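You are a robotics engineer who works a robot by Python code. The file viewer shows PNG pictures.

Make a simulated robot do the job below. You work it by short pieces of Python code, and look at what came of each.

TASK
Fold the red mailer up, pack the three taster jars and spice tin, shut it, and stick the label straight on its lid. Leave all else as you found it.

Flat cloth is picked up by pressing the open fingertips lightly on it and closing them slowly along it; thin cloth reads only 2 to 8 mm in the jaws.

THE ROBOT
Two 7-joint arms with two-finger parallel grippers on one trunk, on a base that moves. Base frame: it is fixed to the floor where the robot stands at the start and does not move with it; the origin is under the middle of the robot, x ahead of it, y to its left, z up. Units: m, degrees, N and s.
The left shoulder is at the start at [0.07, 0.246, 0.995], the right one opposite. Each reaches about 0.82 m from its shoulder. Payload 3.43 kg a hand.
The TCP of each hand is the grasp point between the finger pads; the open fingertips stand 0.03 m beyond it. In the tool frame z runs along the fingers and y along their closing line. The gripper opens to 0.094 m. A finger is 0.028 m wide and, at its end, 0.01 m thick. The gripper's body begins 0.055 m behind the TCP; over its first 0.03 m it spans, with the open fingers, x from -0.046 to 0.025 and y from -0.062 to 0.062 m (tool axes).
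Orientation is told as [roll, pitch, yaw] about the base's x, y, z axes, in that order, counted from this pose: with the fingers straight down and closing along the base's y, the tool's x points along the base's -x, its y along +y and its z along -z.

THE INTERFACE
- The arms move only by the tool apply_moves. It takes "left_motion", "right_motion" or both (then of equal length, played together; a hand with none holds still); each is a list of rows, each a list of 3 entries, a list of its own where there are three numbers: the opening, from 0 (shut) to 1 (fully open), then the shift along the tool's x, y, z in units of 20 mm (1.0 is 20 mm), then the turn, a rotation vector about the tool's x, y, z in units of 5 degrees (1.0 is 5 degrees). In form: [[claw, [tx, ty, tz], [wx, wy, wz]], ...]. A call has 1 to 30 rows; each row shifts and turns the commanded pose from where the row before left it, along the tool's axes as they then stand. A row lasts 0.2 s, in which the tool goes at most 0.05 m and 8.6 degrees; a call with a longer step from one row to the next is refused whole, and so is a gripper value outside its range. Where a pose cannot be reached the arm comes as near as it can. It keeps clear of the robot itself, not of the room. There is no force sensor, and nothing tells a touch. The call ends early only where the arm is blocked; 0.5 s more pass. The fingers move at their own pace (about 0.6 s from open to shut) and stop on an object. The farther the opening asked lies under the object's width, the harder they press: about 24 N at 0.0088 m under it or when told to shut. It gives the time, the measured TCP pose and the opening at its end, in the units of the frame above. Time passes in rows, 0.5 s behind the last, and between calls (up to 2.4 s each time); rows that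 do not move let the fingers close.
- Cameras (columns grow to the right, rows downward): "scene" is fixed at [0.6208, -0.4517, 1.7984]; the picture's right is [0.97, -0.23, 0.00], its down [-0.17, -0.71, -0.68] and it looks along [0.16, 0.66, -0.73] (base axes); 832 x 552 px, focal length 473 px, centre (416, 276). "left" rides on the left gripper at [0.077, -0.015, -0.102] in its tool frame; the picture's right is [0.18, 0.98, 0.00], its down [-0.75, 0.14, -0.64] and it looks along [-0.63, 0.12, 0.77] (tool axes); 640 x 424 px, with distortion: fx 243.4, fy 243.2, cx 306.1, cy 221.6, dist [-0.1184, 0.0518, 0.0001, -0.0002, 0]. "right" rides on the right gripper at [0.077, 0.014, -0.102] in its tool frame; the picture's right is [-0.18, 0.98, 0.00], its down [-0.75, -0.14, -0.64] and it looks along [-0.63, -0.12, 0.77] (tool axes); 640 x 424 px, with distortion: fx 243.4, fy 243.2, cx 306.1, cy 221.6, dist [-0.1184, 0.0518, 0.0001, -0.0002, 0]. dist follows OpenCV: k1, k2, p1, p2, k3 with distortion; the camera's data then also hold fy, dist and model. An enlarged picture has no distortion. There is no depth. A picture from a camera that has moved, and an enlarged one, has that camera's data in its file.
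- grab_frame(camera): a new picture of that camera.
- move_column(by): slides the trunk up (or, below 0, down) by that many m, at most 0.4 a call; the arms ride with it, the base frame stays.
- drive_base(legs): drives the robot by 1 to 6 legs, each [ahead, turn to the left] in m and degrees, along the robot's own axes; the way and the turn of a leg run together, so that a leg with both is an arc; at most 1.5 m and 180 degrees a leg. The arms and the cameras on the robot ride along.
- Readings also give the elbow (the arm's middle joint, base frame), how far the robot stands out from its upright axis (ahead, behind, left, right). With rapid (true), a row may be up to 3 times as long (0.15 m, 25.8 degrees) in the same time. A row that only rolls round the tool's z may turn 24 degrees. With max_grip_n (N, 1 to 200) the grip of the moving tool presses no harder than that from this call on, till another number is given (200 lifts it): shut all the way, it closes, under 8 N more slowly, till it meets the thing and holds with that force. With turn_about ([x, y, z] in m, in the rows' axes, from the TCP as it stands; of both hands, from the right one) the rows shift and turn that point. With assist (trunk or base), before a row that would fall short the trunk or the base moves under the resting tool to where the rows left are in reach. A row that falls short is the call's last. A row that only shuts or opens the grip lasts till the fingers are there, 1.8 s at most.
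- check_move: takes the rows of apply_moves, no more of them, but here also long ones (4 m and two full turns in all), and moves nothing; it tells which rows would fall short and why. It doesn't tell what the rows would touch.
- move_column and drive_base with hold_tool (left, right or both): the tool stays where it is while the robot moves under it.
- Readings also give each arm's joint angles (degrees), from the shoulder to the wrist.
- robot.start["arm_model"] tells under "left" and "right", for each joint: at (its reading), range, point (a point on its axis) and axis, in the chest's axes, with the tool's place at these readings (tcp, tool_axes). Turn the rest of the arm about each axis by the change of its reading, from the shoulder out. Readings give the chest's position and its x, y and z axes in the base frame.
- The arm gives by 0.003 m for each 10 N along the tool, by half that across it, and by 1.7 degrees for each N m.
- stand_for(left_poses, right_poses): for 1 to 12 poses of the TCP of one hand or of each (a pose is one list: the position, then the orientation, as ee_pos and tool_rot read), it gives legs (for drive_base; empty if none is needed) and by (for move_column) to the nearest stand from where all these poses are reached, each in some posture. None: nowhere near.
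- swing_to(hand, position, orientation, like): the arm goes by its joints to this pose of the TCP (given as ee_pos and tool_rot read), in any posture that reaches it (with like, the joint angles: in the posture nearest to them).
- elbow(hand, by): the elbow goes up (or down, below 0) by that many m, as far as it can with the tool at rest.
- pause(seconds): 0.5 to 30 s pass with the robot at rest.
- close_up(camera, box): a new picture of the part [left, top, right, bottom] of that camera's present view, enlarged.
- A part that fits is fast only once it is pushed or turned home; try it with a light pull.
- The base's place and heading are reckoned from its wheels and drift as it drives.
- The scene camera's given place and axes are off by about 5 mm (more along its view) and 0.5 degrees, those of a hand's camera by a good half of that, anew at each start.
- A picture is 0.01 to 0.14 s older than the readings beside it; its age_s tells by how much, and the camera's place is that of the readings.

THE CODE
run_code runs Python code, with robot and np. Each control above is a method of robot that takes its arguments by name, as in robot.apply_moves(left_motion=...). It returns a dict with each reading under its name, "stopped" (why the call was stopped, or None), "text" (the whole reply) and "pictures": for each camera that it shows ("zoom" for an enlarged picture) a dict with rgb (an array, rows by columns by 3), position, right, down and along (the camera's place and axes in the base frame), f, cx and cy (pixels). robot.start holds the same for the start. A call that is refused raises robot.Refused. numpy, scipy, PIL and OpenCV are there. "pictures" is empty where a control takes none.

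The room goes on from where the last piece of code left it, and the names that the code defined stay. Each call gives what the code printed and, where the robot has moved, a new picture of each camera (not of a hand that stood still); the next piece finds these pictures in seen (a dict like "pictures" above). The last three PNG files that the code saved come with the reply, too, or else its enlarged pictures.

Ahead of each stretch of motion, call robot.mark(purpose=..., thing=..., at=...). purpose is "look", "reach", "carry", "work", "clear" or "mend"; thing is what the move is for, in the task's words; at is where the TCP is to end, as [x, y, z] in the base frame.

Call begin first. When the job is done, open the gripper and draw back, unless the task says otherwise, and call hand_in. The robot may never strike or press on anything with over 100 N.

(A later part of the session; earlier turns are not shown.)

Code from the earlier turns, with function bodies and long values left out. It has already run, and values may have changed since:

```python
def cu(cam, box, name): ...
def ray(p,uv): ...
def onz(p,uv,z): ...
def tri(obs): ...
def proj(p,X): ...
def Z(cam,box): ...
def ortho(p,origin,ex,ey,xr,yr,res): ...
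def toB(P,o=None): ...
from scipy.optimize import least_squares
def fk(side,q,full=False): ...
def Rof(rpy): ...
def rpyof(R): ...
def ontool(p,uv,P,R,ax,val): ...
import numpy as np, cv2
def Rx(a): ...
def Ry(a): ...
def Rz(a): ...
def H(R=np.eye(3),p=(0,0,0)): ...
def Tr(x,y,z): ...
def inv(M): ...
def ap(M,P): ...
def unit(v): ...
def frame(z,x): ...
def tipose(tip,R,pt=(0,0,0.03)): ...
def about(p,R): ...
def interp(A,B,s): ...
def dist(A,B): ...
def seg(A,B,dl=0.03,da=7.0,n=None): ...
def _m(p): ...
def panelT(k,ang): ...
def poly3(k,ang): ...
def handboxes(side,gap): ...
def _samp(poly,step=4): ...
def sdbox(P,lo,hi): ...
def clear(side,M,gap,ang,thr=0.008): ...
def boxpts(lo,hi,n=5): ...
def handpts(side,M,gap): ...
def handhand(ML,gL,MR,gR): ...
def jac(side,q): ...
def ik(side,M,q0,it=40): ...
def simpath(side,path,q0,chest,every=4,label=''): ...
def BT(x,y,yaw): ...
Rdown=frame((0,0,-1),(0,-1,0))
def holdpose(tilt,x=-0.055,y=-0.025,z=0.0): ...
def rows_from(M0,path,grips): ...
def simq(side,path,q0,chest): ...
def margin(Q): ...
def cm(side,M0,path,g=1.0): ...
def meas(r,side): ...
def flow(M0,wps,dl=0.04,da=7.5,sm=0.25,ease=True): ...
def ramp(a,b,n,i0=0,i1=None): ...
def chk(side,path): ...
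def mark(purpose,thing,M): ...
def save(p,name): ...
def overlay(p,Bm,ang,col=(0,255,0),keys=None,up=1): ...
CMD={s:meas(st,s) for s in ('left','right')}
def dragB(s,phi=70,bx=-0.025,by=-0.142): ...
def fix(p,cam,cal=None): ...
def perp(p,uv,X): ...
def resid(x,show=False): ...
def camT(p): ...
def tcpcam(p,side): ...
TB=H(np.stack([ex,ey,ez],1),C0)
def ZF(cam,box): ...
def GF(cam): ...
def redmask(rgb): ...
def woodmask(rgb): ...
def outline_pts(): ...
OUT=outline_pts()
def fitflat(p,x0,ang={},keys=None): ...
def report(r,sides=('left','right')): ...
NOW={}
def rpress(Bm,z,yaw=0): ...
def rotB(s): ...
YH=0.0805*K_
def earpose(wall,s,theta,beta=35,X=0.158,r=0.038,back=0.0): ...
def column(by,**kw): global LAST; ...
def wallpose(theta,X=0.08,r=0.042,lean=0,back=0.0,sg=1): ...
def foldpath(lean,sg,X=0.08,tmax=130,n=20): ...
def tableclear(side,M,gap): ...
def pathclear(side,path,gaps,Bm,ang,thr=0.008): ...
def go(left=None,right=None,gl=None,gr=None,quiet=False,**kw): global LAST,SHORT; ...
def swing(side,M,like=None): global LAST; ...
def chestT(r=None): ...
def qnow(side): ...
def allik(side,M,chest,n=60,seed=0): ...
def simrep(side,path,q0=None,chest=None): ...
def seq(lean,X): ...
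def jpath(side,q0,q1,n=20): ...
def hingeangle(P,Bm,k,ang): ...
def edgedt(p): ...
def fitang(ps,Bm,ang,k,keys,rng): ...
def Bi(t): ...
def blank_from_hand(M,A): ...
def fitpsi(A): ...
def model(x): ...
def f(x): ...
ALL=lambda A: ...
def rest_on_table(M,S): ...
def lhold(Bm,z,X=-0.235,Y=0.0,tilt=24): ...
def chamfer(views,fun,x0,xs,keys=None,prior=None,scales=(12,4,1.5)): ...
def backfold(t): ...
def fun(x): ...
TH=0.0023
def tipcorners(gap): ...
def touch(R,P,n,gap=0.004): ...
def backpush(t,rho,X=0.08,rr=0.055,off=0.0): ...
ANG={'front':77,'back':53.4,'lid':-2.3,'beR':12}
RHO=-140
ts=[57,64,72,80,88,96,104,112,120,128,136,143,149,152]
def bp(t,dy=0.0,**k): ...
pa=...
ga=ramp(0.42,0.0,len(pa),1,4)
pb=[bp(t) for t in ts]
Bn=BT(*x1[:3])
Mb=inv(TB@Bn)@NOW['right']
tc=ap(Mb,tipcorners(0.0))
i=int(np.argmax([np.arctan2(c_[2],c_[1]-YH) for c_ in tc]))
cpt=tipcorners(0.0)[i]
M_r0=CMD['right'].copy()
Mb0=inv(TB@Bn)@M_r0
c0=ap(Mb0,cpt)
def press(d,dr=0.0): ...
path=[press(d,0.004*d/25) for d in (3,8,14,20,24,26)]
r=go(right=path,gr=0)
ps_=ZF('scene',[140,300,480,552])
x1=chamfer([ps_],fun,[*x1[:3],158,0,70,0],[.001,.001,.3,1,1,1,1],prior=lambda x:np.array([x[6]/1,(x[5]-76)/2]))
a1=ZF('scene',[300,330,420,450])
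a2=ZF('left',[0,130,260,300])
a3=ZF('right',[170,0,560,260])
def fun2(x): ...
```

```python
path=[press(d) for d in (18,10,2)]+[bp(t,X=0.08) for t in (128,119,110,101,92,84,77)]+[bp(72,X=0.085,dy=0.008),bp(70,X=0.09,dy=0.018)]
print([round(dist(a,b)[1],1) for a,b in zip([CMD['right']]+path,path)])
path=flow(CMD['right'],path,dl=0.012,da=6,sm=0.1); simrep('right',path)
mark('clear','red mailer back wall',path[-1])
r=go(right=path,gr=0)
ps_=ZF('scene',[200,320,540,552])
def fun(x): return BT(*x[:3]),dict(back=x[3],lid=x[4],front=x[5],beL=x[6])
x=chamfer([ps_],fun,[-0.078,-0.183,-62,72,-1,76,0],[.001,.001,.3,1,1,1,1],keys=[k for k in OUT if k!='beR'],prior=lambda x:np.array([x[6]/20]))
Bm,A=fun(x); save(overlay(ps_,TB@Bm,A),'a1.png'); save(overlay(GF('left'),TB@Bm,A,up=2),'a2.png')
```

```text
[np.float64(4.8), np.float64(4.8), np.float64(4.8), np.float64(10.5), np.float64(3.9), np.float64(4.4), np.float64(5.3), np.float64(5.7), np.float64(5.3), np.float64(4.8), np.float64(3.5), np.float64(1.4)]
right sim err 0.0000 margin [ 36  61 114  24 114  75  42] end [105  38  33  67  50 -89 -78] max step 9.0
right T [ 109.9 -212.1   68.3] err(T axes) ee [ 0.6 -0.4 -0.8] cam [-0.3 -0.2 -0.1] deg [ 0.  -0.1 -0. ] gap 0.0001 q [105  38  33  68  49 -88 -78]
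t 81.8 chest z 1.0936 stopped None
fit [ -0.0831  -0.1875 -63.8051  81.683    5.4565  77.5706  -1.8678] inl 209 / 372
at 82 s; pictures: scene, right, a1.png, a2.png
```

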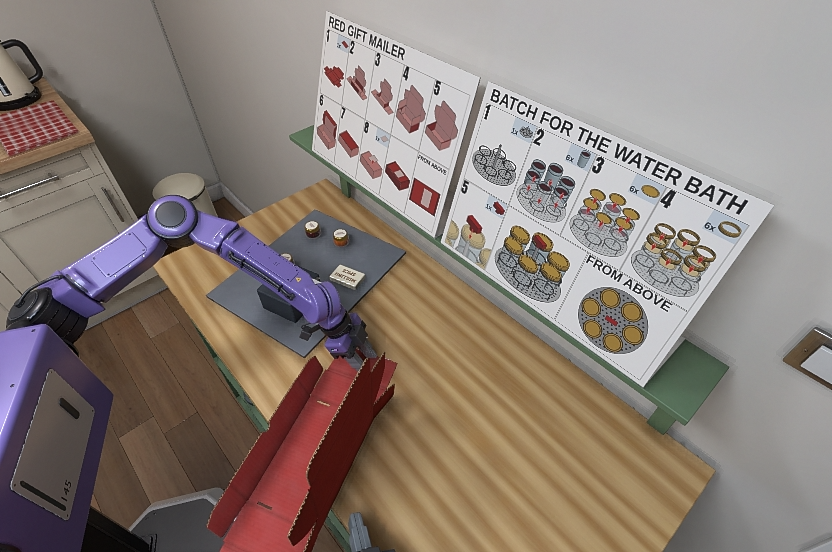

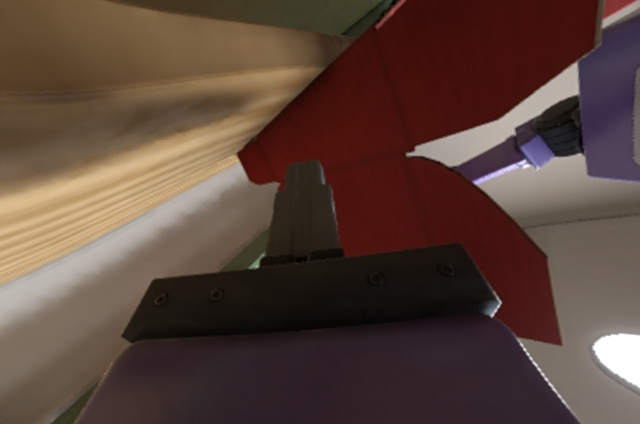

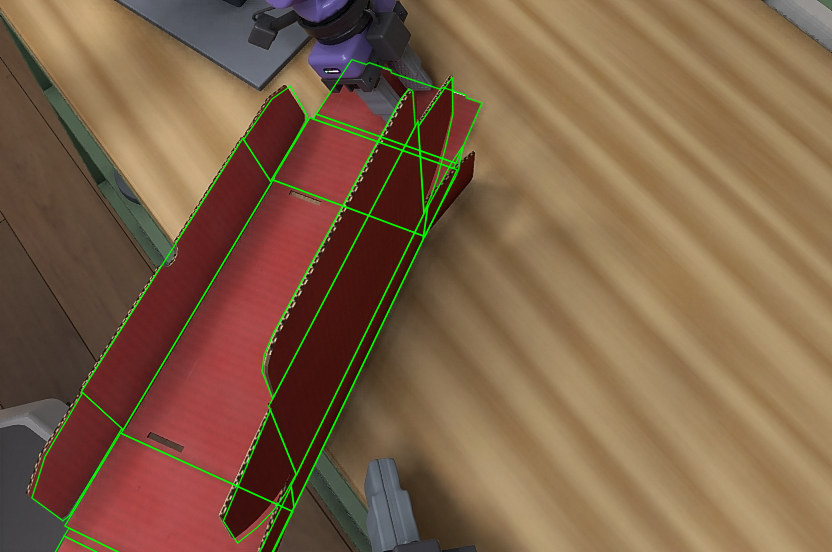

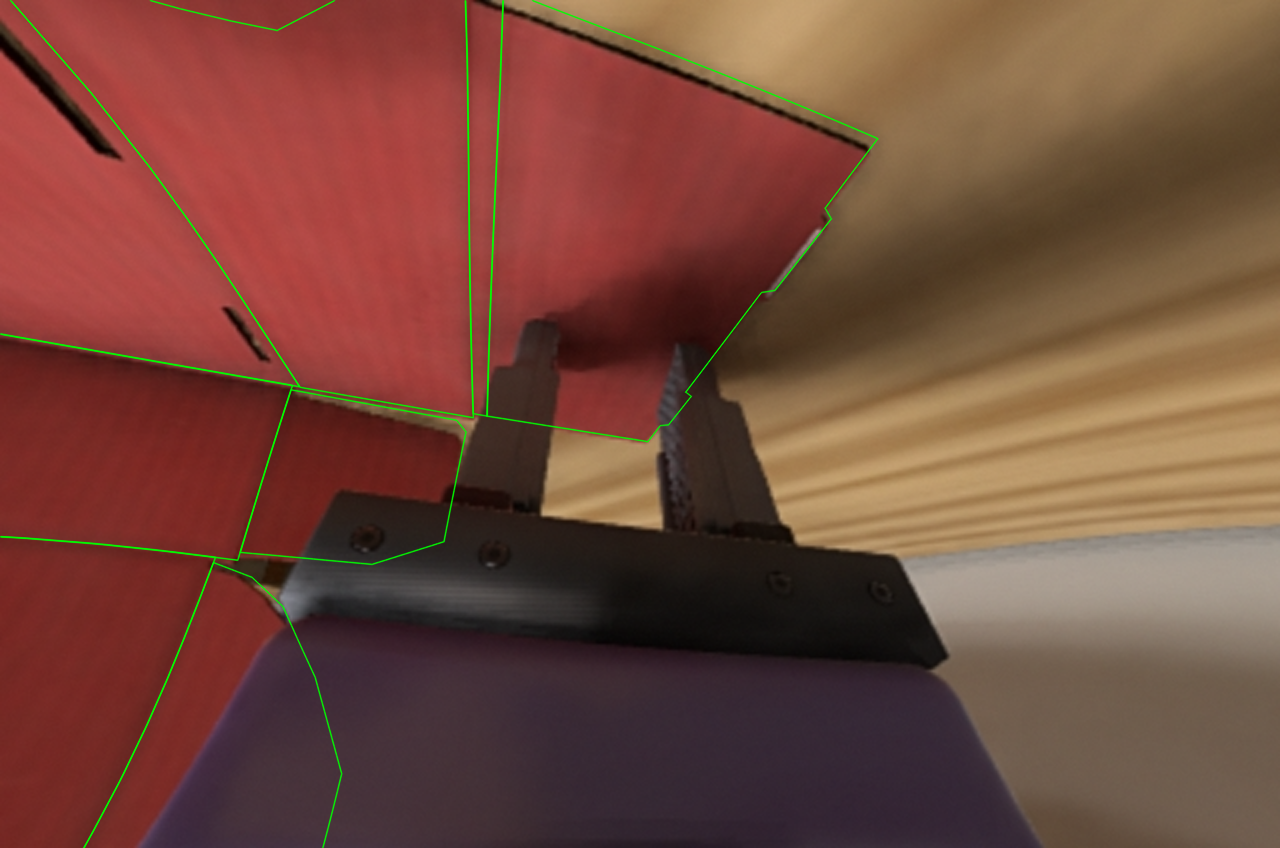

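```python
Bn=BT(*x[:3]); ANG={'front':77.5,'back':84,'lid':2}
def fingerpts(gap,zmin=-0.045):
    g=gap/2; P=[]
    for z_ in np.arange(0.03,zmin,-0.003):
        t=0.010 if z_>0 else 0.015
        for x_ in (-0.014,0.014):
            for y_ in (-g-t,g+t): P.append((x_,y_,z_))
    return np.array(P)
def earpush(k,psi,R,A,rho=0.054,h=0.040,off=0.0,gap=0.0):
    "hand of orientation R (box frame) touching ear k's outer face"
    sx=1 if k[-1]=='R' else -1; sy=1 if k[0]=='b' else -1
    T=panelT(k,dict(A,**{k:psi})); n=-T[:3,2]
    P=ap(T,(sx*(0.1197+rho),sy*(YH+h),-TH/2)); M=tipose(P,R)
    L=ap(inv(T)@M,fingerpts(gap)); ok=(np.abs(L[:,0])<0.195)&(np.abs(L[:,1])<0.149)
    d=(-L[ok,2]-TH/2).min(); M[:3,3]+=(off-d)*n; return M
def Rear(psi,sx,sy,cam=(0,-1,0)):
    if sy>0: z=(-sx*np.interp(psi,[0,70,145],[0.72,0.62,0.42]),np.interp(psi,[0,40,145],[-0.12,0.0,0.36]),-0.78)
    else: z=(-sx*np.interp(psi,[0,145],[0.42,0.35]),np.interp(psi,[0,145],[0.3,0.05]),-0.85)
    return frame(z,cam)
Bt=BT(-0.075,-0.115,-64)
print('cam dir now (box)',np.round((inv(TB@Bn)@CMD['right'])[:3,:3],2).T)
for k,sy in (('beR',1),('feR',-1)):
    for psi in (0,30,60,90,120,145):
        M=earpush(k,psi,Rear(psi,1,sy),ANG); print(k,psi,np.round(ap(M,(0,0,.03))*1000),[(a_,b_,float(d)) for a_,b_,d in clear('right',M,0.0,dict(ANG,**{k:psi}),0.008) if b_!=k])
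pa=flow(CMD['right'],[TB@Bt@earpush('beR',-5,Rear(0,1,1),ANG,off=0.02)])
pb=[TB@Bt@earpush('beR',p_,Rear(p_,1,1),ANG) for p_ in range(0,146,12)]
pc=[TB@Bt@earpush('feR',p_,Rear(p_,1,-1),ANG) for p_ in range(0,146,12)]
print(len(pa)); Q=simrep('right',pa+pb); Q=simrep('right',seg(pb[-1],pc[0])+pc,Q[-1])
HLb2=tipose((-0.055,-0.012,0),Rx(12)@Rdown,(0.014,0,0.03))
pl=[TB@interp(Bn,Bt,s)@inv(TB@Bn)@CMD['left'] for s in np.linspace(0,1,5)]; pl+=seg(pl[-1],TB@Bt@HLb2); simrep('left',pl)
print(min(handhand(TB@Bt@HLb2,0.075,M,0)[0] for M in pb+pc),clear('left',HLb2,0.075,ANG,0.02))
```

```text
cam dir now (box) [[ 0.44 -0.06 -0.9 ]
 [ 0.54 -0.79  0.31]
 [-0.72 -0.62 -0.31]]
beR 0 [174. 100.  38.] []
beR 30 [175.  72.  41.] []
beR 60 [160.  45.  44.] [('body', 'duR', 7.1)]
beR 90 [130.  30.  45.] []
beR 120 [104.  31.  45.] []
beR 145 [84. 41. 44.] []
feR 0 [ 174. -104.   36.] []
feR 30 [175. -77.  42.] []
feR 60 [160. -50.  48.] []
feR 90 [131. -36.  51.] []
feR 120 [107. -35.  51.] []
feR 145 [ 85. -44.  49.] []
15
right sim err 0.0002 margin [ 24  34 115  20 102  78  95] end [139  11  29 116  62  28 -34] max step 9.0
right sim err 0.0030 margin [ 20  35 108   0  60 121  94] end [136  18  39 116 104  32 -78] max step 10.0
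left sim err 0.0001 margin [ 60  39  89  58 101 102 138] end [110  16  52  79 -50 -62  34] max step 7.0
0.0656 [('tip+', 'base', np.float64(0.1)), ('tip-', 'base', np.float64(0.1))]
at 82 s; pictures: none, as the robot has not moved
```

```python
def Rear(psi,sx,sy,cam=(0,-1,0)):
    if sy>0: z=(-sx*np.interp(psi,[0,70,145],[0.74,0.64,0.40]),np.interp(psi,[0,40,145],[-0.12,0.0,0.33]),-0.78)
    else: z=(-sx*0.18,np.interp(psi,[0,145],[0.08,0.0]),-0.95)
    return frame(z,cam)
Bt2=BT(-0.075,-0.108,-63.8)
pre=TB@Bt@earpush('beR',-5,Rear(0,1,1),ANG,off=0.03)
n=14; sb_=np.array([0.02,0.08,0.18,0.3,0.42,0.54,0.66,0.78,0.9,0.97,1,1,1,1])
rel0=inv(TB@Bn)@CMD['right']; rel1=inv(TB@Bt)@pre
pr=flow(rel0,[Tr(0.03,0.02,0)@interp(rel0,rel1,0.4),rel1],da=8.0); n=len(pr)
sb_=np.r_[sb_,np.ones(10)][:n]
Rp=[TB@interp(Bn,Bt2,s)@M for s,M in zip(sb_,pr)]; Lp=[TB@interp(Bn,Bt2,s)@inv(TB@Bn)@CMD['left'] for s in sb_]
for i,M in enumerate(pr):
    c_=clear('right',M,0,ANG,0.008)
    if c_: print(i,c_)
print(n,min(tableclear('right',M,0) for M in Rp)); simrep('right',Rp)
mark('carry','red mailer',Lp[-1])
r=go(left=Lp,right=Rp,gr=0)
ps_=ZF('scene',[230,290,530,552])
x=chamfer([ps_],fun,[-0.076,-0.12,-64,84,2,77,-2],[.001,.001,.3,1,1,1,1],keys=[k for k in OUT if k!='beR'],prior=lambda x:np.array([x[6]/20]))
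Bm,A=fun(x); save(overlay(ps_,TB@Bm,A),'a1.png'); save(overlay(GF('right'),TB@Bm,A,up=2),'a2.png')
```

```text
14 (np.float64(0.0282), 'tip-')
right sim err 0.0000 margin [ 37  46 115  48 109  78  95] end [133  23   4  96  55 -42  -9] max step 7.0
left T [-181.1  107.5   33.2] err(T axes) ee [ 0.6 -2.2  3.8] cam [ 0.3 -3.4  4.3] deg [-0.2 -0.1 -0.2] gap 0.0364 q [100  28  57  58 -48 -54   6]
right T [ 132.  -217.4   54.6] err(T axes) ee [-0.7  0.4 -0.8] cam [ 0.2  0.5 -2. ] deg [-0.1 -0.3 -0.1] gap 0.0001 q [133  23   3  96  56 -42 -11]
t 85.7 chest z 1.0939 stopped None
fit [ -0.0856  -0.1334 -67.9134  75.8957   1.5586  76.7026   2.3276] inl 262 / 372
at 86 s; pictures: scene, right, left, a1.png, a2.png
```

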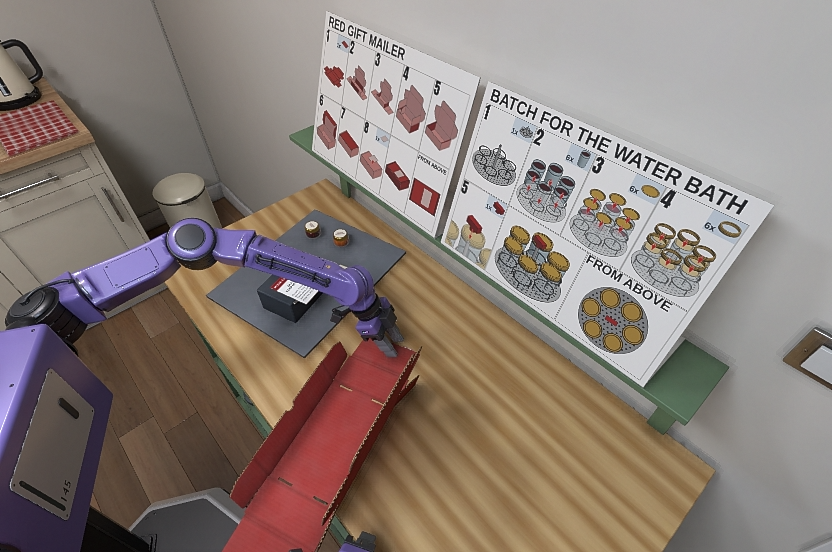

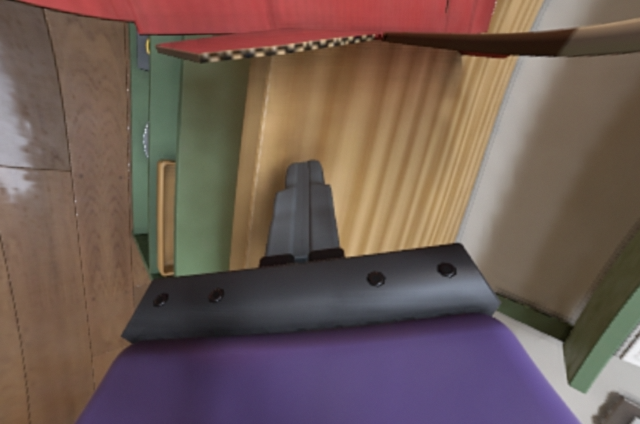

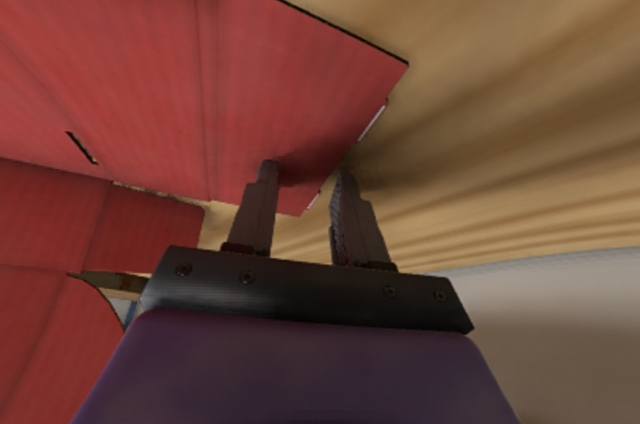

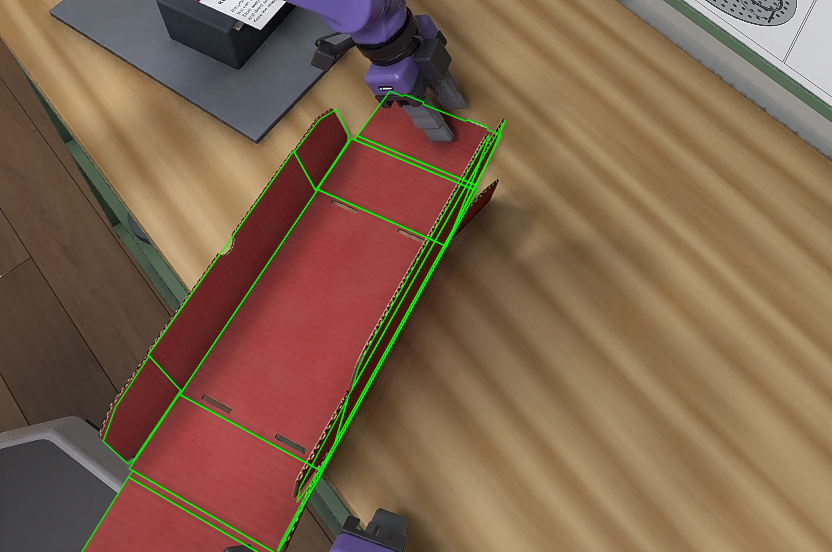

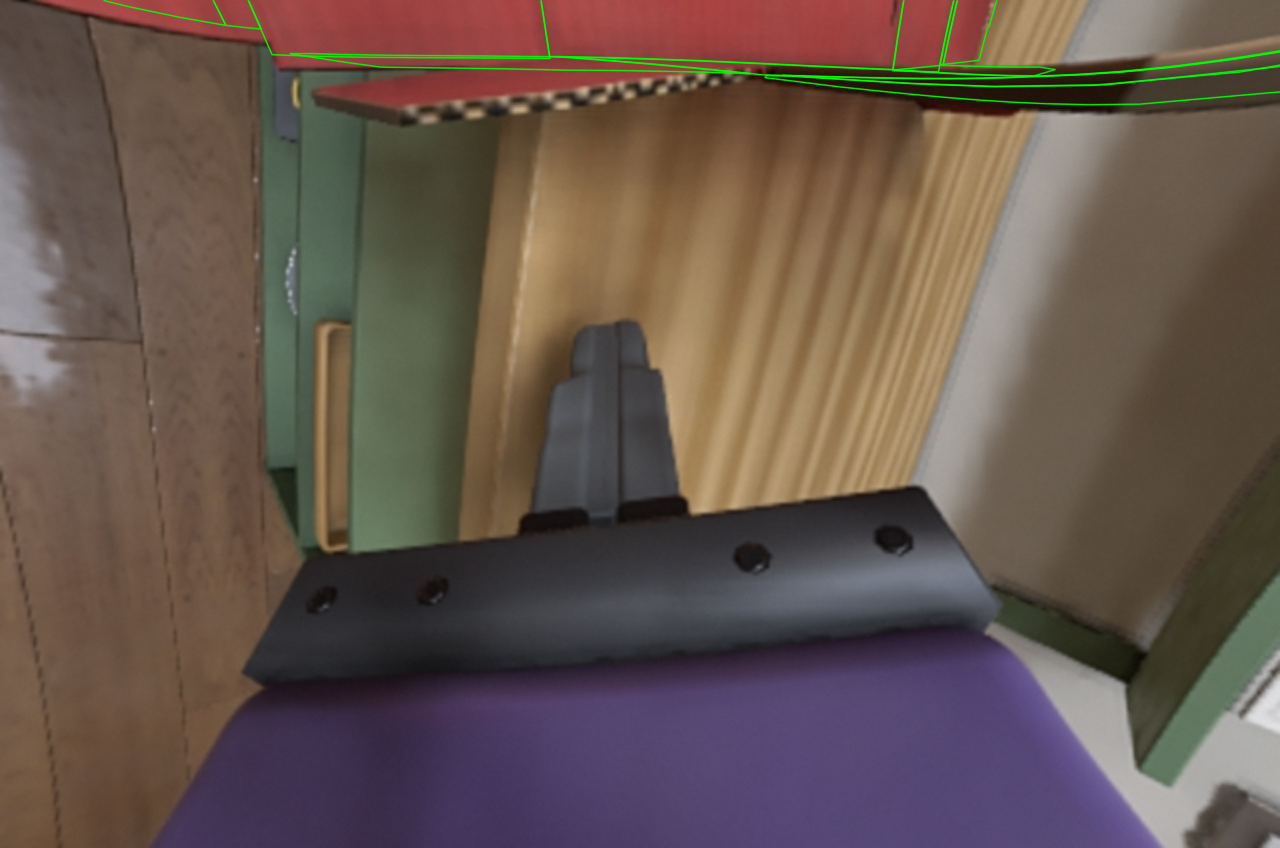

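```python
Bn=BT(*x[:3]); ANG={'front':76.7,'back':76,'lid':1.5,'beR':-8,'beL':-12}
HLb2=tipose((-0.055,-0.012,0),Rx(12)@Rdown,(0.014,0,0.03))
pl=flow(CMD['left'],[Tr(0,0,0.028)@CMD['left'],TB@Bn@Tr(-0.02,0,0.028)@HLb2,TB@Bn@Tr(0,0,0.004)@HLb2],dl=0.03)+[TB@Bn@Tr(0,0,z)@HLb2 for z in (-0.001,-0.004)]
gl=ramp(0.38,0.8,len(pl),2,6); pathclear('left',pl[1:-3],gl[1:],Bn,ANG,0.006); simrep('left',pl)
def EPsh(k,psi,**kw): return TB@Bn@earpush(k,psi,Rear(psi,1 if k[-1]=='R' else -1,1 if k[0]=='b' else -1),ANG,**kw)
pr=seg(CMD['right'],EPsh('beR',-8,off=0.008),n=len(pl))
psis=[0,12,25,38,51,64,77,90,103,115,126,135,140]
pb=[EPsh('beR',p_) for p_ in psis]; simrep('right',pr+pb)
for p_,M in zip(psis,pb):
    c_=[(a_,b_,float(d)) for a_,b_,d in clear('right',inv(TB@Bn)@M,0.0,dict(ANG,beR=p_,back=80),0.005) if b_!='beR']
    if c_: print(p_,c_)
mark('reach','red mailer',pl[-1])
r=go(left=pl,gl=gl,right=pr)
mark('work','red mailer back ear',pb[-1])
if not SHORT: r=go(right=pb)
ps_=ZF('scene',[230,380,430,552]); save(overlay(ps_,TB@Bn,dict(ANG,beR=140)),'a1.png'); save(overlay(GF('right'),TB@Bn,dict(ANG,beR=140),up=2),'a2.png')
```

```text
left sim err 0.0001 margin [ 57  40  89  56 113 101 140] end [111  17  51  84 -51 -59  32] max step 5.0
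right sim err 0.0002 margin [ 21  40 113  13 102 123 133] end [138  17  34 120  62  36 -37] max step 10.0
51 [('body', 'duR', 4.3)]
left T [-111.3  -84.9   33.2] err(T axes) ee [-0.6 -0.2  4.7] cam [-0.8 -1.3  5.1] deg [-0.   0.1  0.1] gap 0.0753 q [111  18  52  84 -52 -61  33]
right T [ 102.4 -259.5   50.2] err(T axes) ee [-0.   0.7 -1.2] cam [-2.   2.5 -2. ] deg [-0.  -0.2 -0.2] gap 0.0001 q [140  29   2 111  57 -30 -20]
t 88.4 chest z 1.0947 stopped None
right T [ -16.6 -212.1   73.6] err(T axes) ee [-1.8 -0.2 -1.2] cam [-1.4  1.7 -1. ] deg [-0.2 -0.4 -0.3] gap 0.0001 q [138  17  34 121  61  37 -36]
t 91.6 chest z 1.0943 stopped None
at 92 s; pictures: scene, right, left, a1.png, a2.png
```

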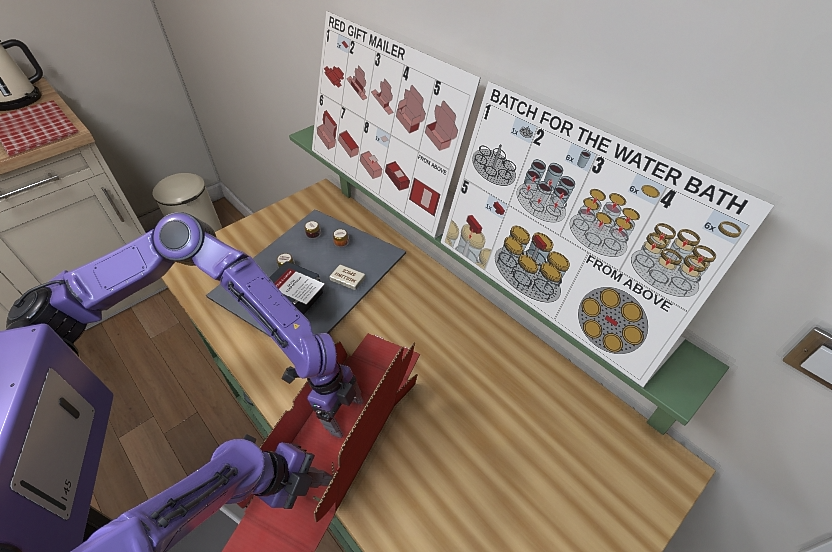

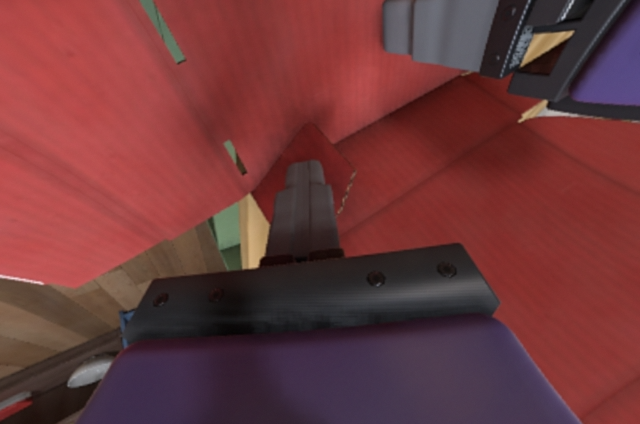

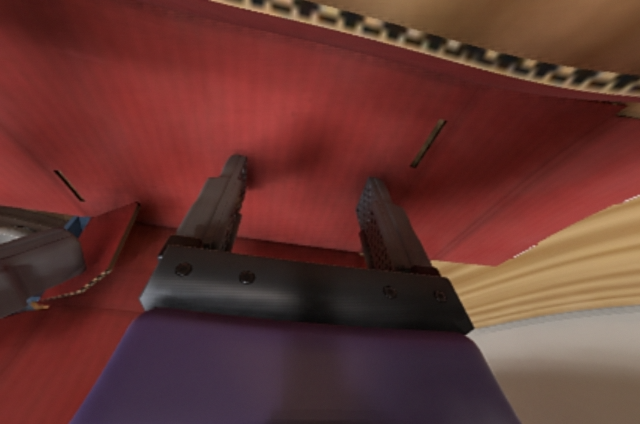

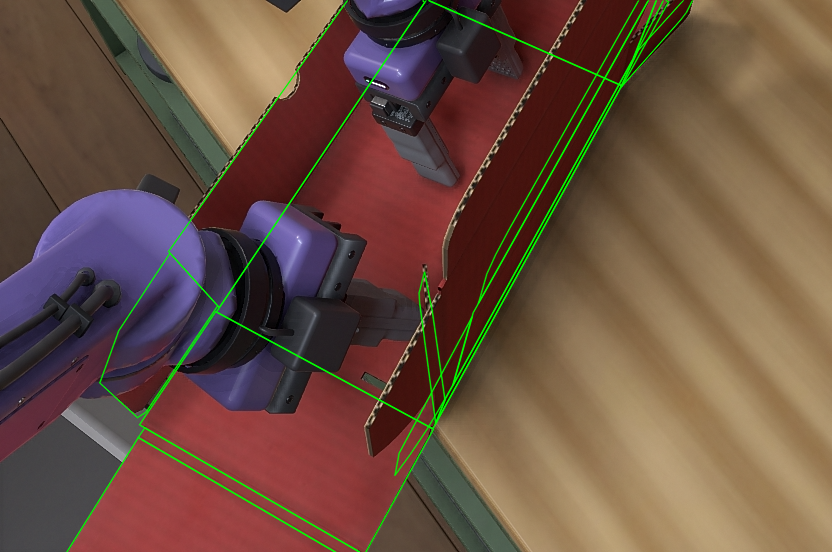

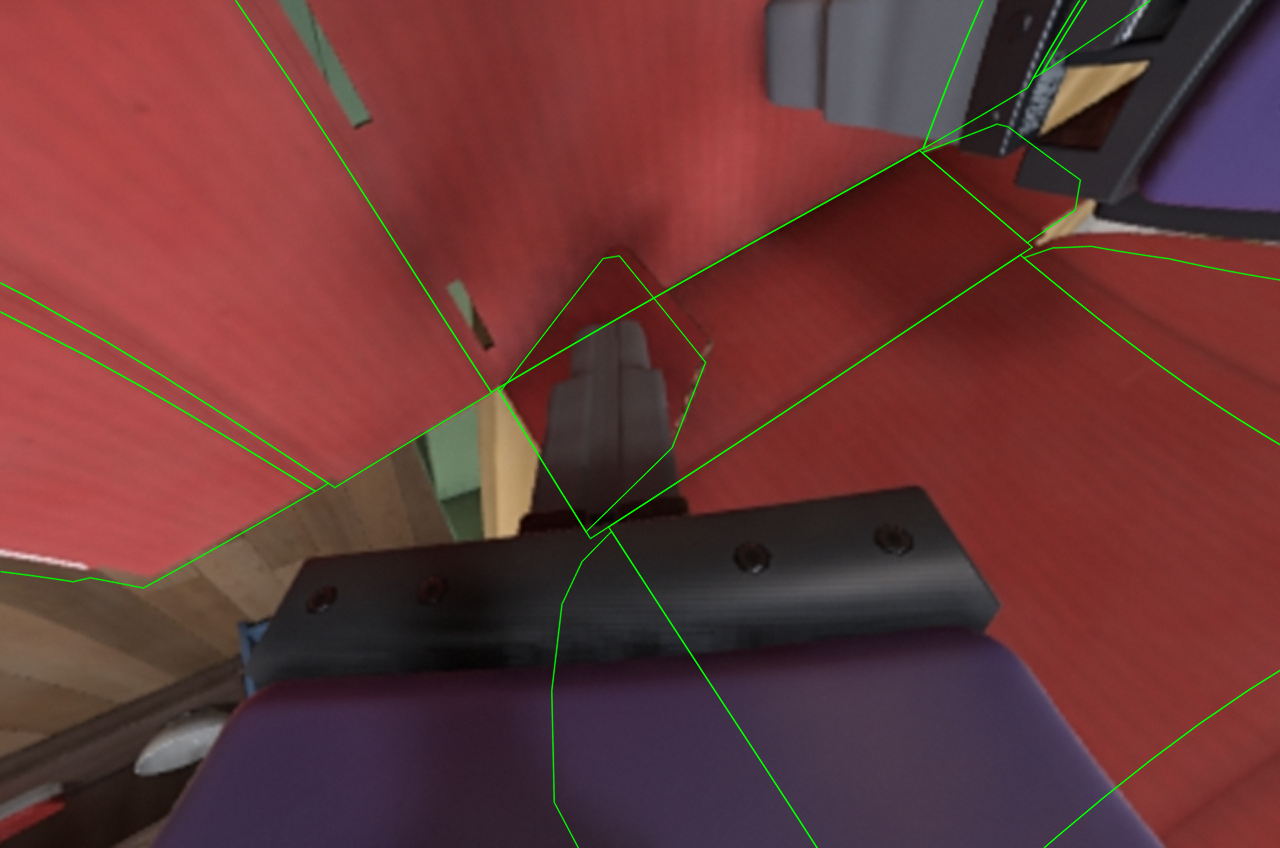

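```python
r=go(right=[EPsh('beR',p_) for p_ in (148,157,163,165,165,165,165,165,165,165)])
h1=GF('right'); save(overlay(h1,TB@Bn,dict(ANG,beR=150,back=72),up=2,keys=['beR','back','base']),'a1.png')
Rf=Rear(0,1,-1)
wp=[EPsh('beR',125),TB@Bn@tipose((0.125,0.0,0.05),Rear(90,1,1)),TB@Bn@interp(tipose((0.205,-0.075,0.062),Rear(90,1,1)),tipose((0.205,-0.075,0.062),Rf),0.8),TB@Bn@tipose((0.215,-0.112,0.05),Rf),EPsh('feR',0,off=0.008)]
pr=flow(CMD['right'],wp,dl=0.025); print(len(pr)); simrep('right',pr+[EPsh('feR',p_) for p_ in range(0,166,12)])
pathclear('right',pr[4:],0,Bn,dict(ANG,beR=75),0.005)
```

```text
right T [  -6.  -191.2   69.4] err(T axes) ee [-1.7 -1.3 -0.2] cam [-0.3  0.7 -1.2] deg [ 0.1 -0.2 -0.1] gap 0.0001 q [136  15  33 115  64  36 -40]
t 94.6 chest z 1.0943 stopped None
12
right sim err 0.0002 margin [ 16  36 101   0  55 114  87] end [132  14  46 110 109  50 -84] max step 13.0
  row 5 [('tip+', 'feR', 4.3)] table 0.1394 tip+
at 95 s; pictures: scene, right, a1.png
```

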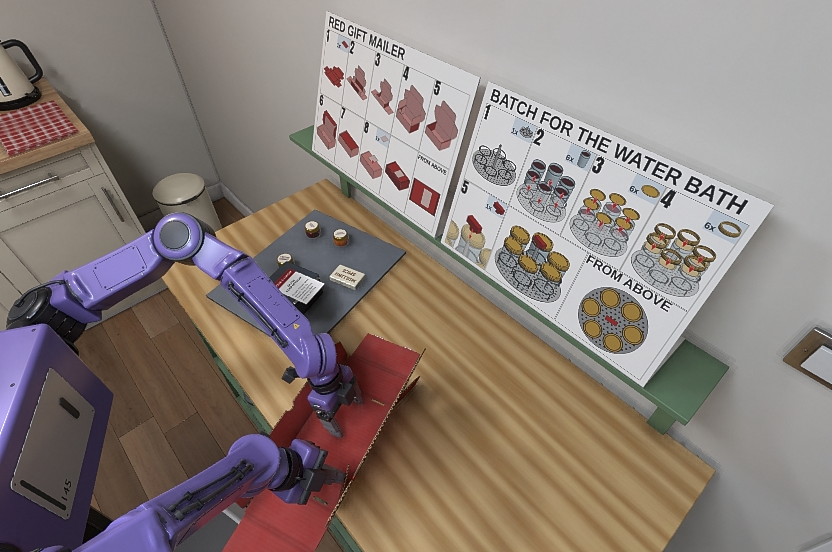

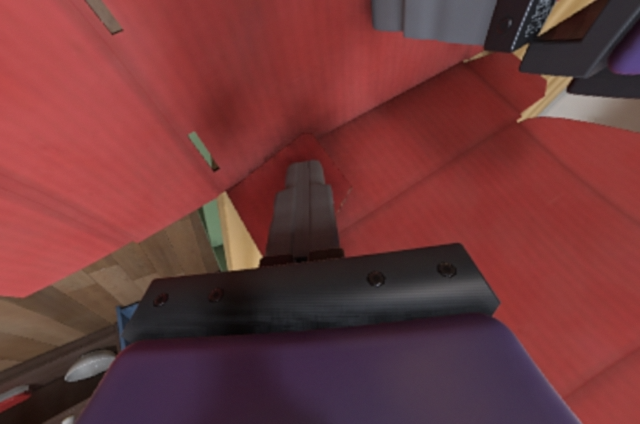

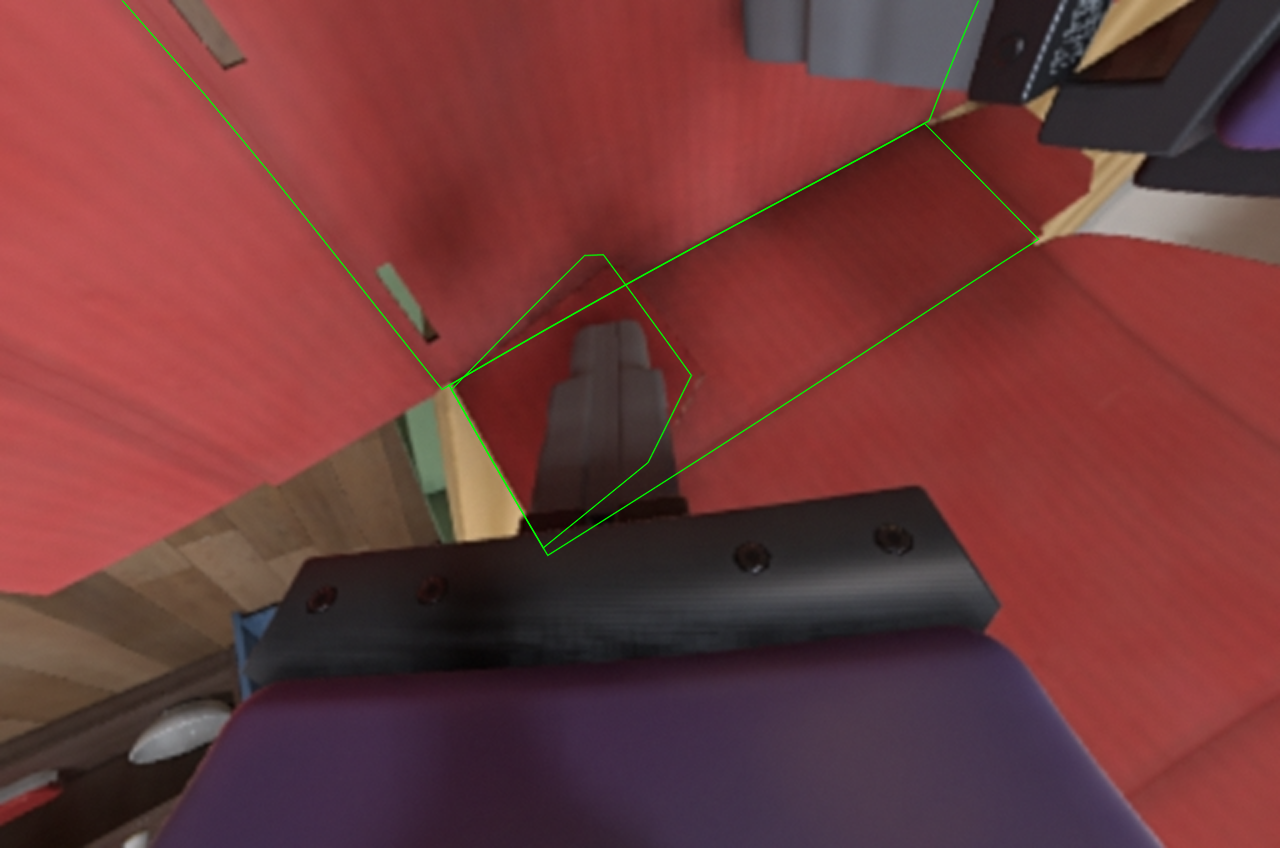

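```python
def Rear(psi,sx,sy,cam=(0,-1,0)):
    if sy>0: z=(-sx*np.interp(psi,[0,70,145],[0.74,0.64,0.40]),np.interp(psi,[0,40,145],[-0.12,0.0,0.33]),-0.78)
    else: z=(-sx*np.interp(psi,[0,90],[0.04,0.15]),np.interp(psi,[0,145],[0.0,-0.1]),-0.95)
    return frame(z,cam)
Rf=Rear(0,1,-1)
wp=[EPsh('beR',128),TB@Bn@tipose((0.135,-0.005,0.06),Rear(120,1,1)),TB@Bn@interp(tipose((0.175,-0.065,0.088),Rear(120,1,1)),tipose((0.175,-0.065,0.088),Rf),0.7),TB@Bn@tipose((0.178,-0.125,0.085),Rf),EPsh('feR',0,off=0.012)]
pr=flow(CMD['right'],wp,dl=0.025,sm=0.15)
psis=[0,12,25,38,51,64,77,90,103,115,127,139,150,159,165,167]
pb=[EPsh('feR',p_) for p_ in psis]; print(len(pr)); simrep('right',pr+pb)
pathclear('right',pr[3:],0,Bn,dict(ANG,beR=80),0.005); print(min(handhand(CMD['left'],0.075,M,0)[0] for M in pb))
mark('reach','red mailer front ear',pr[-1])
r=go(right=pr)
pr_=GF('right'); pl_=GF('left'); ps_=ZF('scene',[230,380,430,552])
A=dict(ANG,beR=80); save(overlay(pr_,TB@Bn,A,up=2),'a1.png'); save(overlay(ps_,TB@Bn,A),'a2.png')
```

```text
12
right sim err 0.0002 margin [ 20  37  97   8  51 107  77] end [127  15  49 105 113  54 -92] max step 21.0
0.0303
right T [-133.8 -341.6   60.1] err(T axes) ee [-0.6 -1.5 -1. ] cam [-1.   0.8 -0.8] deg [-0.2 -0.1  0. ] gap 0.0001 q [139  14  47 128 107  50 -71]
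t 97.5 chest z 1.0944 stopped None
at 98 s; pictures: scene, right, a1.png, a2.png
```

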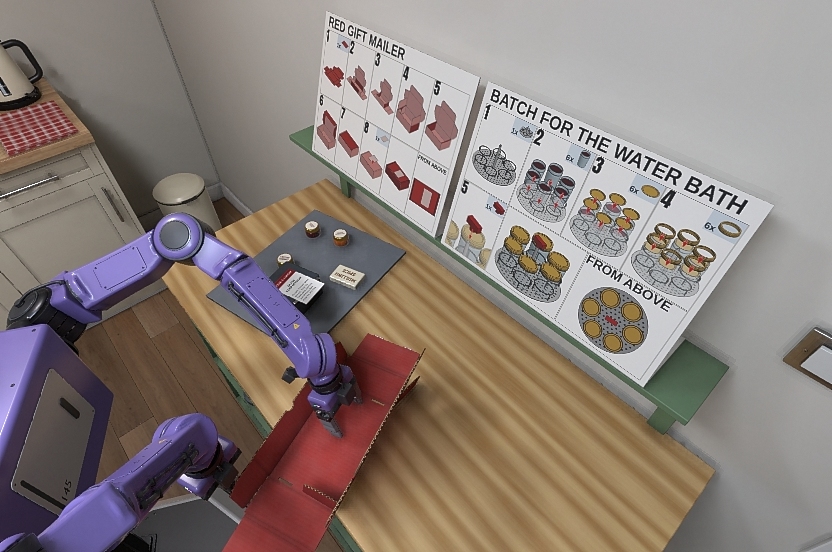

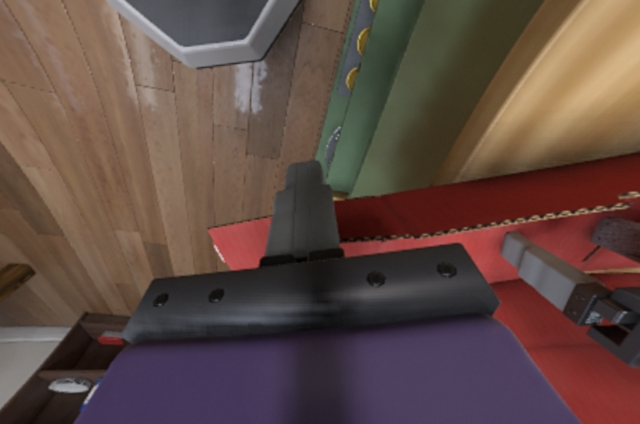

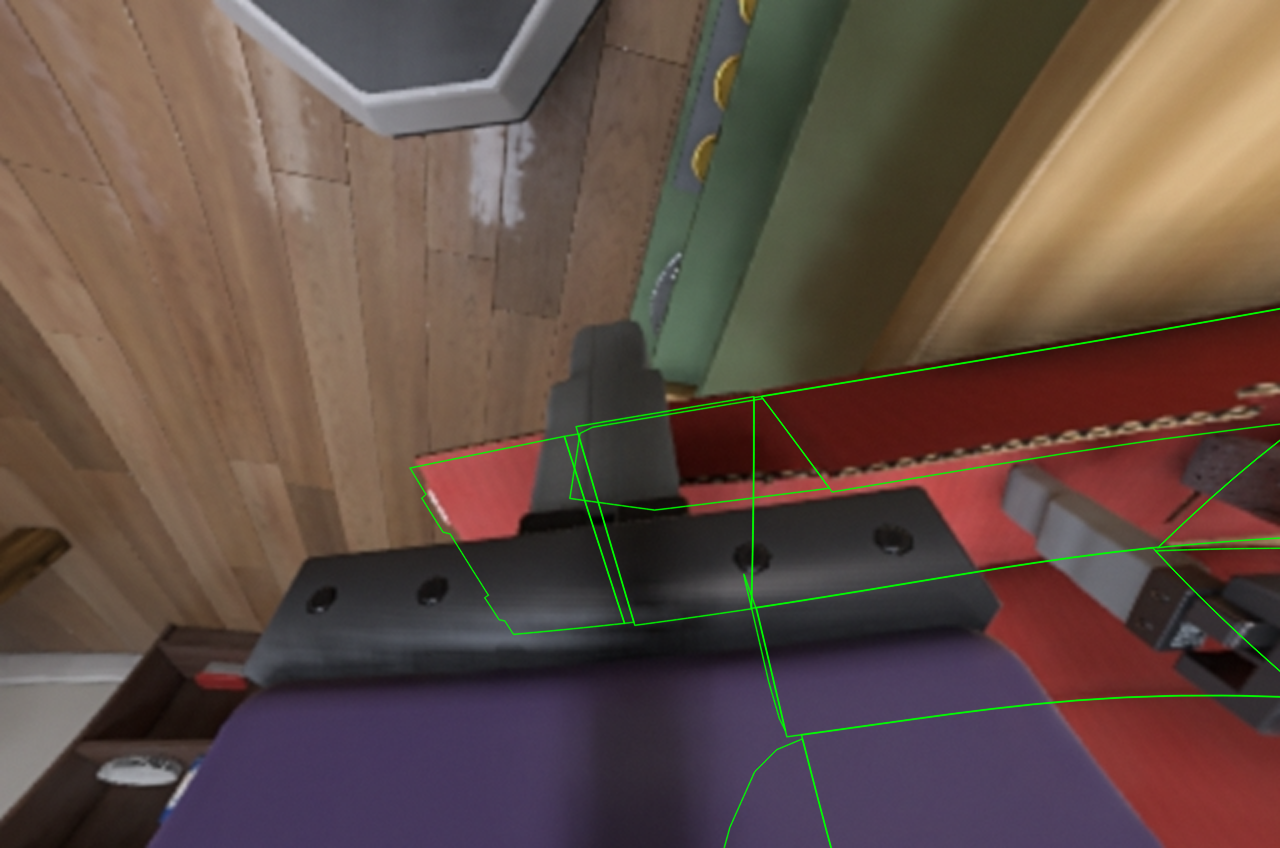

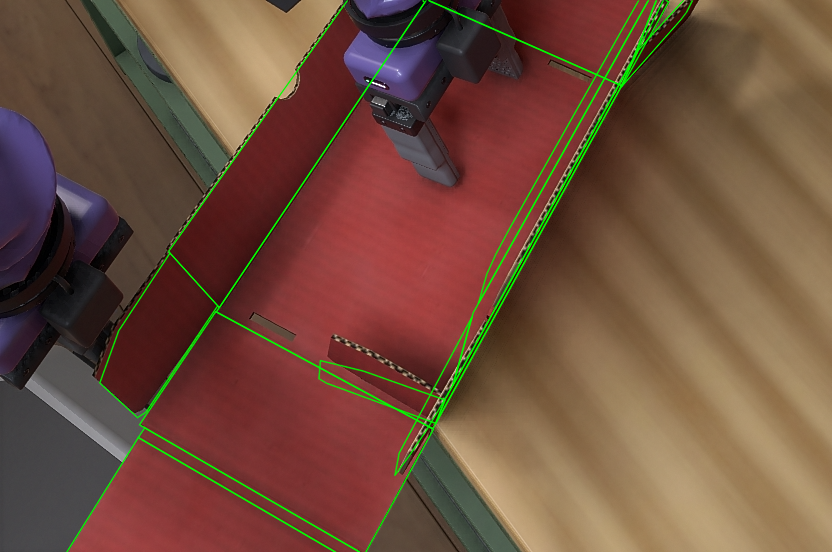

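```python
def solveang(obs,A,keys,Bm=None):
    "obs: (picture, panel, (X,Y) mm in the flat blank, pixel)"
    Bm=Bn if Bm is None else Bm
    def f(v):
        A2=dict(A,**dict(zip(keys,v))); return np.concatenate([proj(p,ap(TB@Bm@panelT(k,A2),(X/1000,Y/1000,-TH/2)))[0]-uv for p,k,(X,Y),uv in obs])
    s=least_squares(f,[A.get(k,0) for k in keys]); print(dict(zip(keys,np.round(s.x,1))),'res',np.round(f(s.x),1)); return dict(A,**dict(zip(keys,s.x)))
solveang([(ps_,'beR',(193.9,133.6),(335,338))],dict(ANG,beR=85),['beR','back'])
ANG.update(front=74.5,back=74.5,beR=92)
psis=[0,12,25,38,51,64,77,90,103,115,127,139,149,156,159,159]
pb=[EPsh('feR',p_) for p_ in psis]
mark('work','red mailer front ear',pb[-1])
r=go(right=pb)
save(overlay(GF('right'),TB@Bn,dict(ANG,feR=152,front=70),up=2,keys=['feR','front','base','beR']),'a1.png')
```

```text
{'beR': np.float64(91.2), 'back': np.float64(73.8)} res [-0.  0.]
right T [-106.1 -228.1   77. ] err(T axes) ee [ 0.3 -0.5 -0.6] cam [-1.2 -0.5 -0.1] deg [-0.1 -0.5 -0.1] gap 0.0001 q [128  16  48 106 112  55 -92]
t 100.9 chest z 1.094 stopped None
at 101 s; pictures: scene, right, a1.png
```

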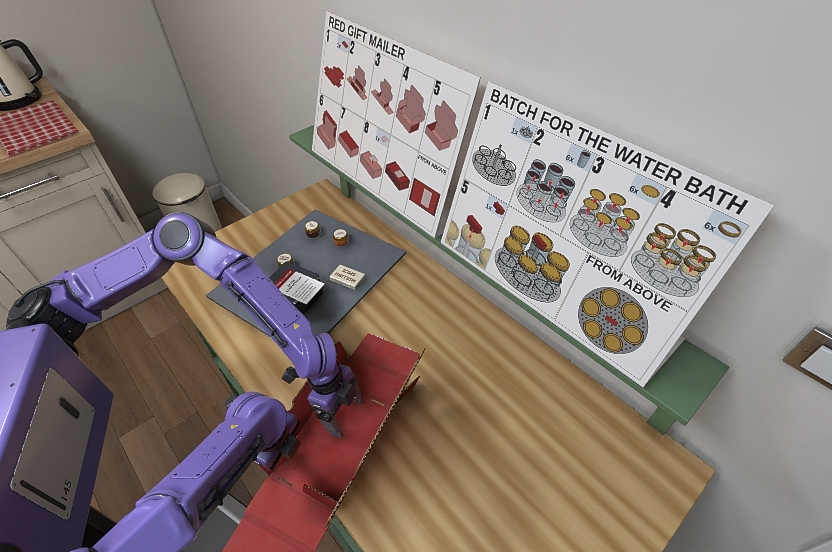

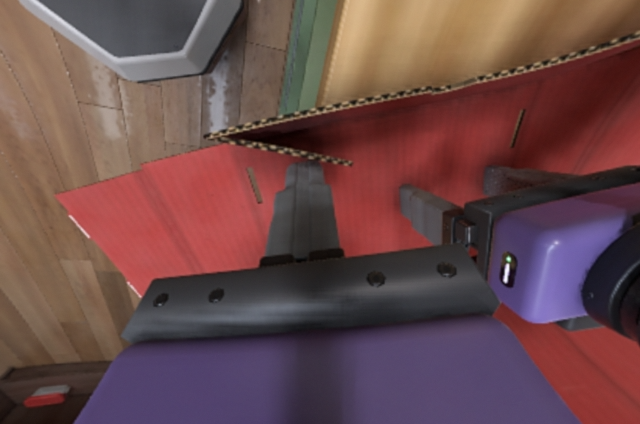

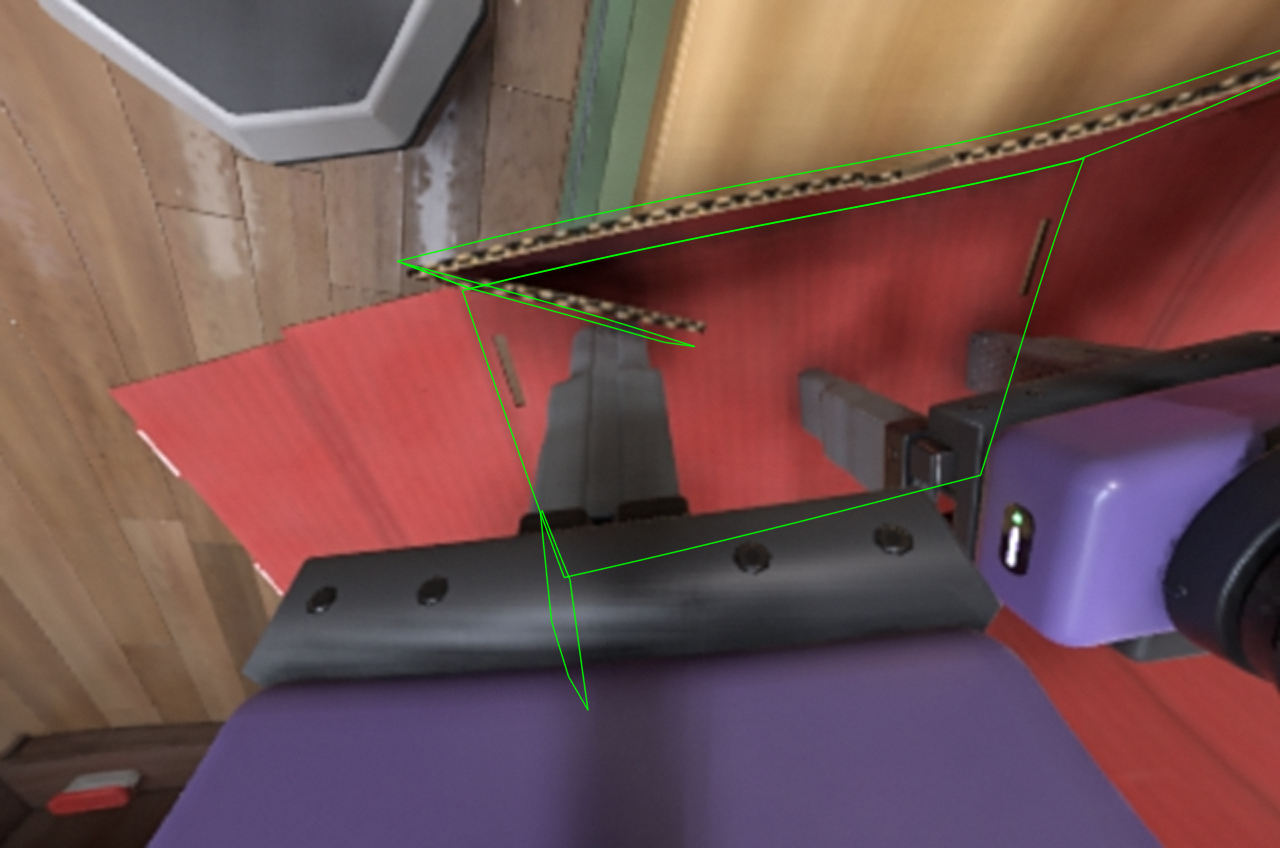

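```python
def Rside(tau,sx=1): t=np.radians(tau); return frame((-sx*np.sin(t),0,-np.cos(t)),(0,-1,0))
def chainT(al,ga,S='R'): return panelT('in'+S,{'out'+S:al,'str'+S:ga/2,'in'+S:ga/2})
XH2=0.2018; XE=0.273
def sidepose(al,ga,tau,gap,rho_b=0.053,Y=-0.008,S='R',off=0.0):
    "hand whose leading finger bears on the inner wall without slipping; rho_b: where its back corner lies on that wall"
    sx=1 if S=='R' else -1; R=Rside(tau,sx); T=chainT(al,ga,S); ab=al+ga; ly=sx   # leading finger's side in tool y
    if ab<90-tau: pt=(0,ly*(gap/2+0.010),0.03-(XE-XH2-rho_b)); P=ap(T,(sx*XE,Y,-TH-off))
    elif ab<180-tau: pt=(0,ly*(gap/2+0.010),0.03); P=ap(T,(sx*(XH2+rho_b),Y,-TH-off))
    else: pt=(0,ly*gap/2,0.03); P=ap(T,(sx*(XH2+rho_b-0.010),Y,-TH-off))
    return tipose(P,R,pt)
def gapfor(al,ga,tau,Xt,**k):
    M=sidepose(al,ga,tau,0.0,**k); Lx=abs(ap(M,(0,0,0.03))[0]); return (Xt-Lx)/np.cos(np.radians(tau))
SCH=[(0,0,55,0),(5,6,54,0),(11,13,52,0),(18,20,49,0),(26,27,45,0),(35,33,40,0.005),(45,39,35,0.015),(55,44,30,0.028),(65,48,26,0.042),(74,52,23,0.054),(81,55,21,0.062),(86,57,20,0.066)]
PA=[sidepose(*s) for s in SCH]; GA=[s[3]/0.094 for s in SCH]
ANG.update(feR=86,beR=91)
for s,M in zip(SCH,PA):
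    A=dict(ANG,outR=s[0],strR=s[1]/2,inR=s[1]/2); print(s,np.round(ap(M,(0,0,.03))*1000),[(a_,b_,float(d)) for a_,b_,d in clear('right',M,s[3],A,0.004)])
ent=sidepose(0,0,55,0); ent0=Tr(0.003,0,-0.006)@ent
wp=[EPsh('feR',122),TB@Bn@tipose((0.14,-0.008,0.055),Rside(12)),TB@Bn@tipose((0.27,-0.008,0.04),Rside(38)),TB@Bn@Tr(0.048,0,0.012)@ent,TB@Bn@Tr(0.035,0,-0.014)@ent,TB@Bn@ent0]
pr=flow(CMD['right'],wp,dl=0.03,sm=0.12); print(len(pr))
Q=simrep('right',pr+[TB@Bn@M for M in PA]); pathclear('right',pr[3:],0,Bn,ANG,0.005)
```

```text
(0, 0, 55, 0) [264.  -8. -21.] [('tip+', 'inR', 1.9)]
(5, 6, 54, 0) [263.  -8.  -0.] [('tip+', 'inR', 2.1)]
(11, 13, 52, 0) [258.  -8.  24.] [('tip+', 'inR', 2.2)]
(18, 20, 49, 0) [248.  -8.  48.] [('tip+', 'inR', 2.3)]
(26, 27, 45, 0) [234.  -8.  70.] [('tip+', 'inR', 2.5)]
(35, 33, 40, 0.005) [218.  -8.  87.] [('tip+', 'inR', 2.5)]
(45, 39, 35, 0.015) [199.  -8. 100.] [('tip+', 'inR', 2.5)]
(55, 44, 30, 0.028) [181.  -8. 106.] [('tip+', 'inR', 2.5)]
(65, 48, 26, 0.042) [163.  -8. 108.] [('tip+', 'inR', 2.5)]
(74, 52, 23, 0.054) [147.  -8. 106.] [('tip+', 'inR', 2.5)]
(81, 55, 21, 0.062) [134.  -8. 102.] [('tip+', 'inR', 2.5)]
(86, 57, 20, 0.066) [125.  -8.  97.] [('tip+', 'inR', 2.5)]
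13
right sim err 0.0317 margin [  0  42  99   0   0 109   0] end [ 153   19   29  121  134   33 -102] max step 71.0
at 101 s; pictures: none, as the robot has not moved
```

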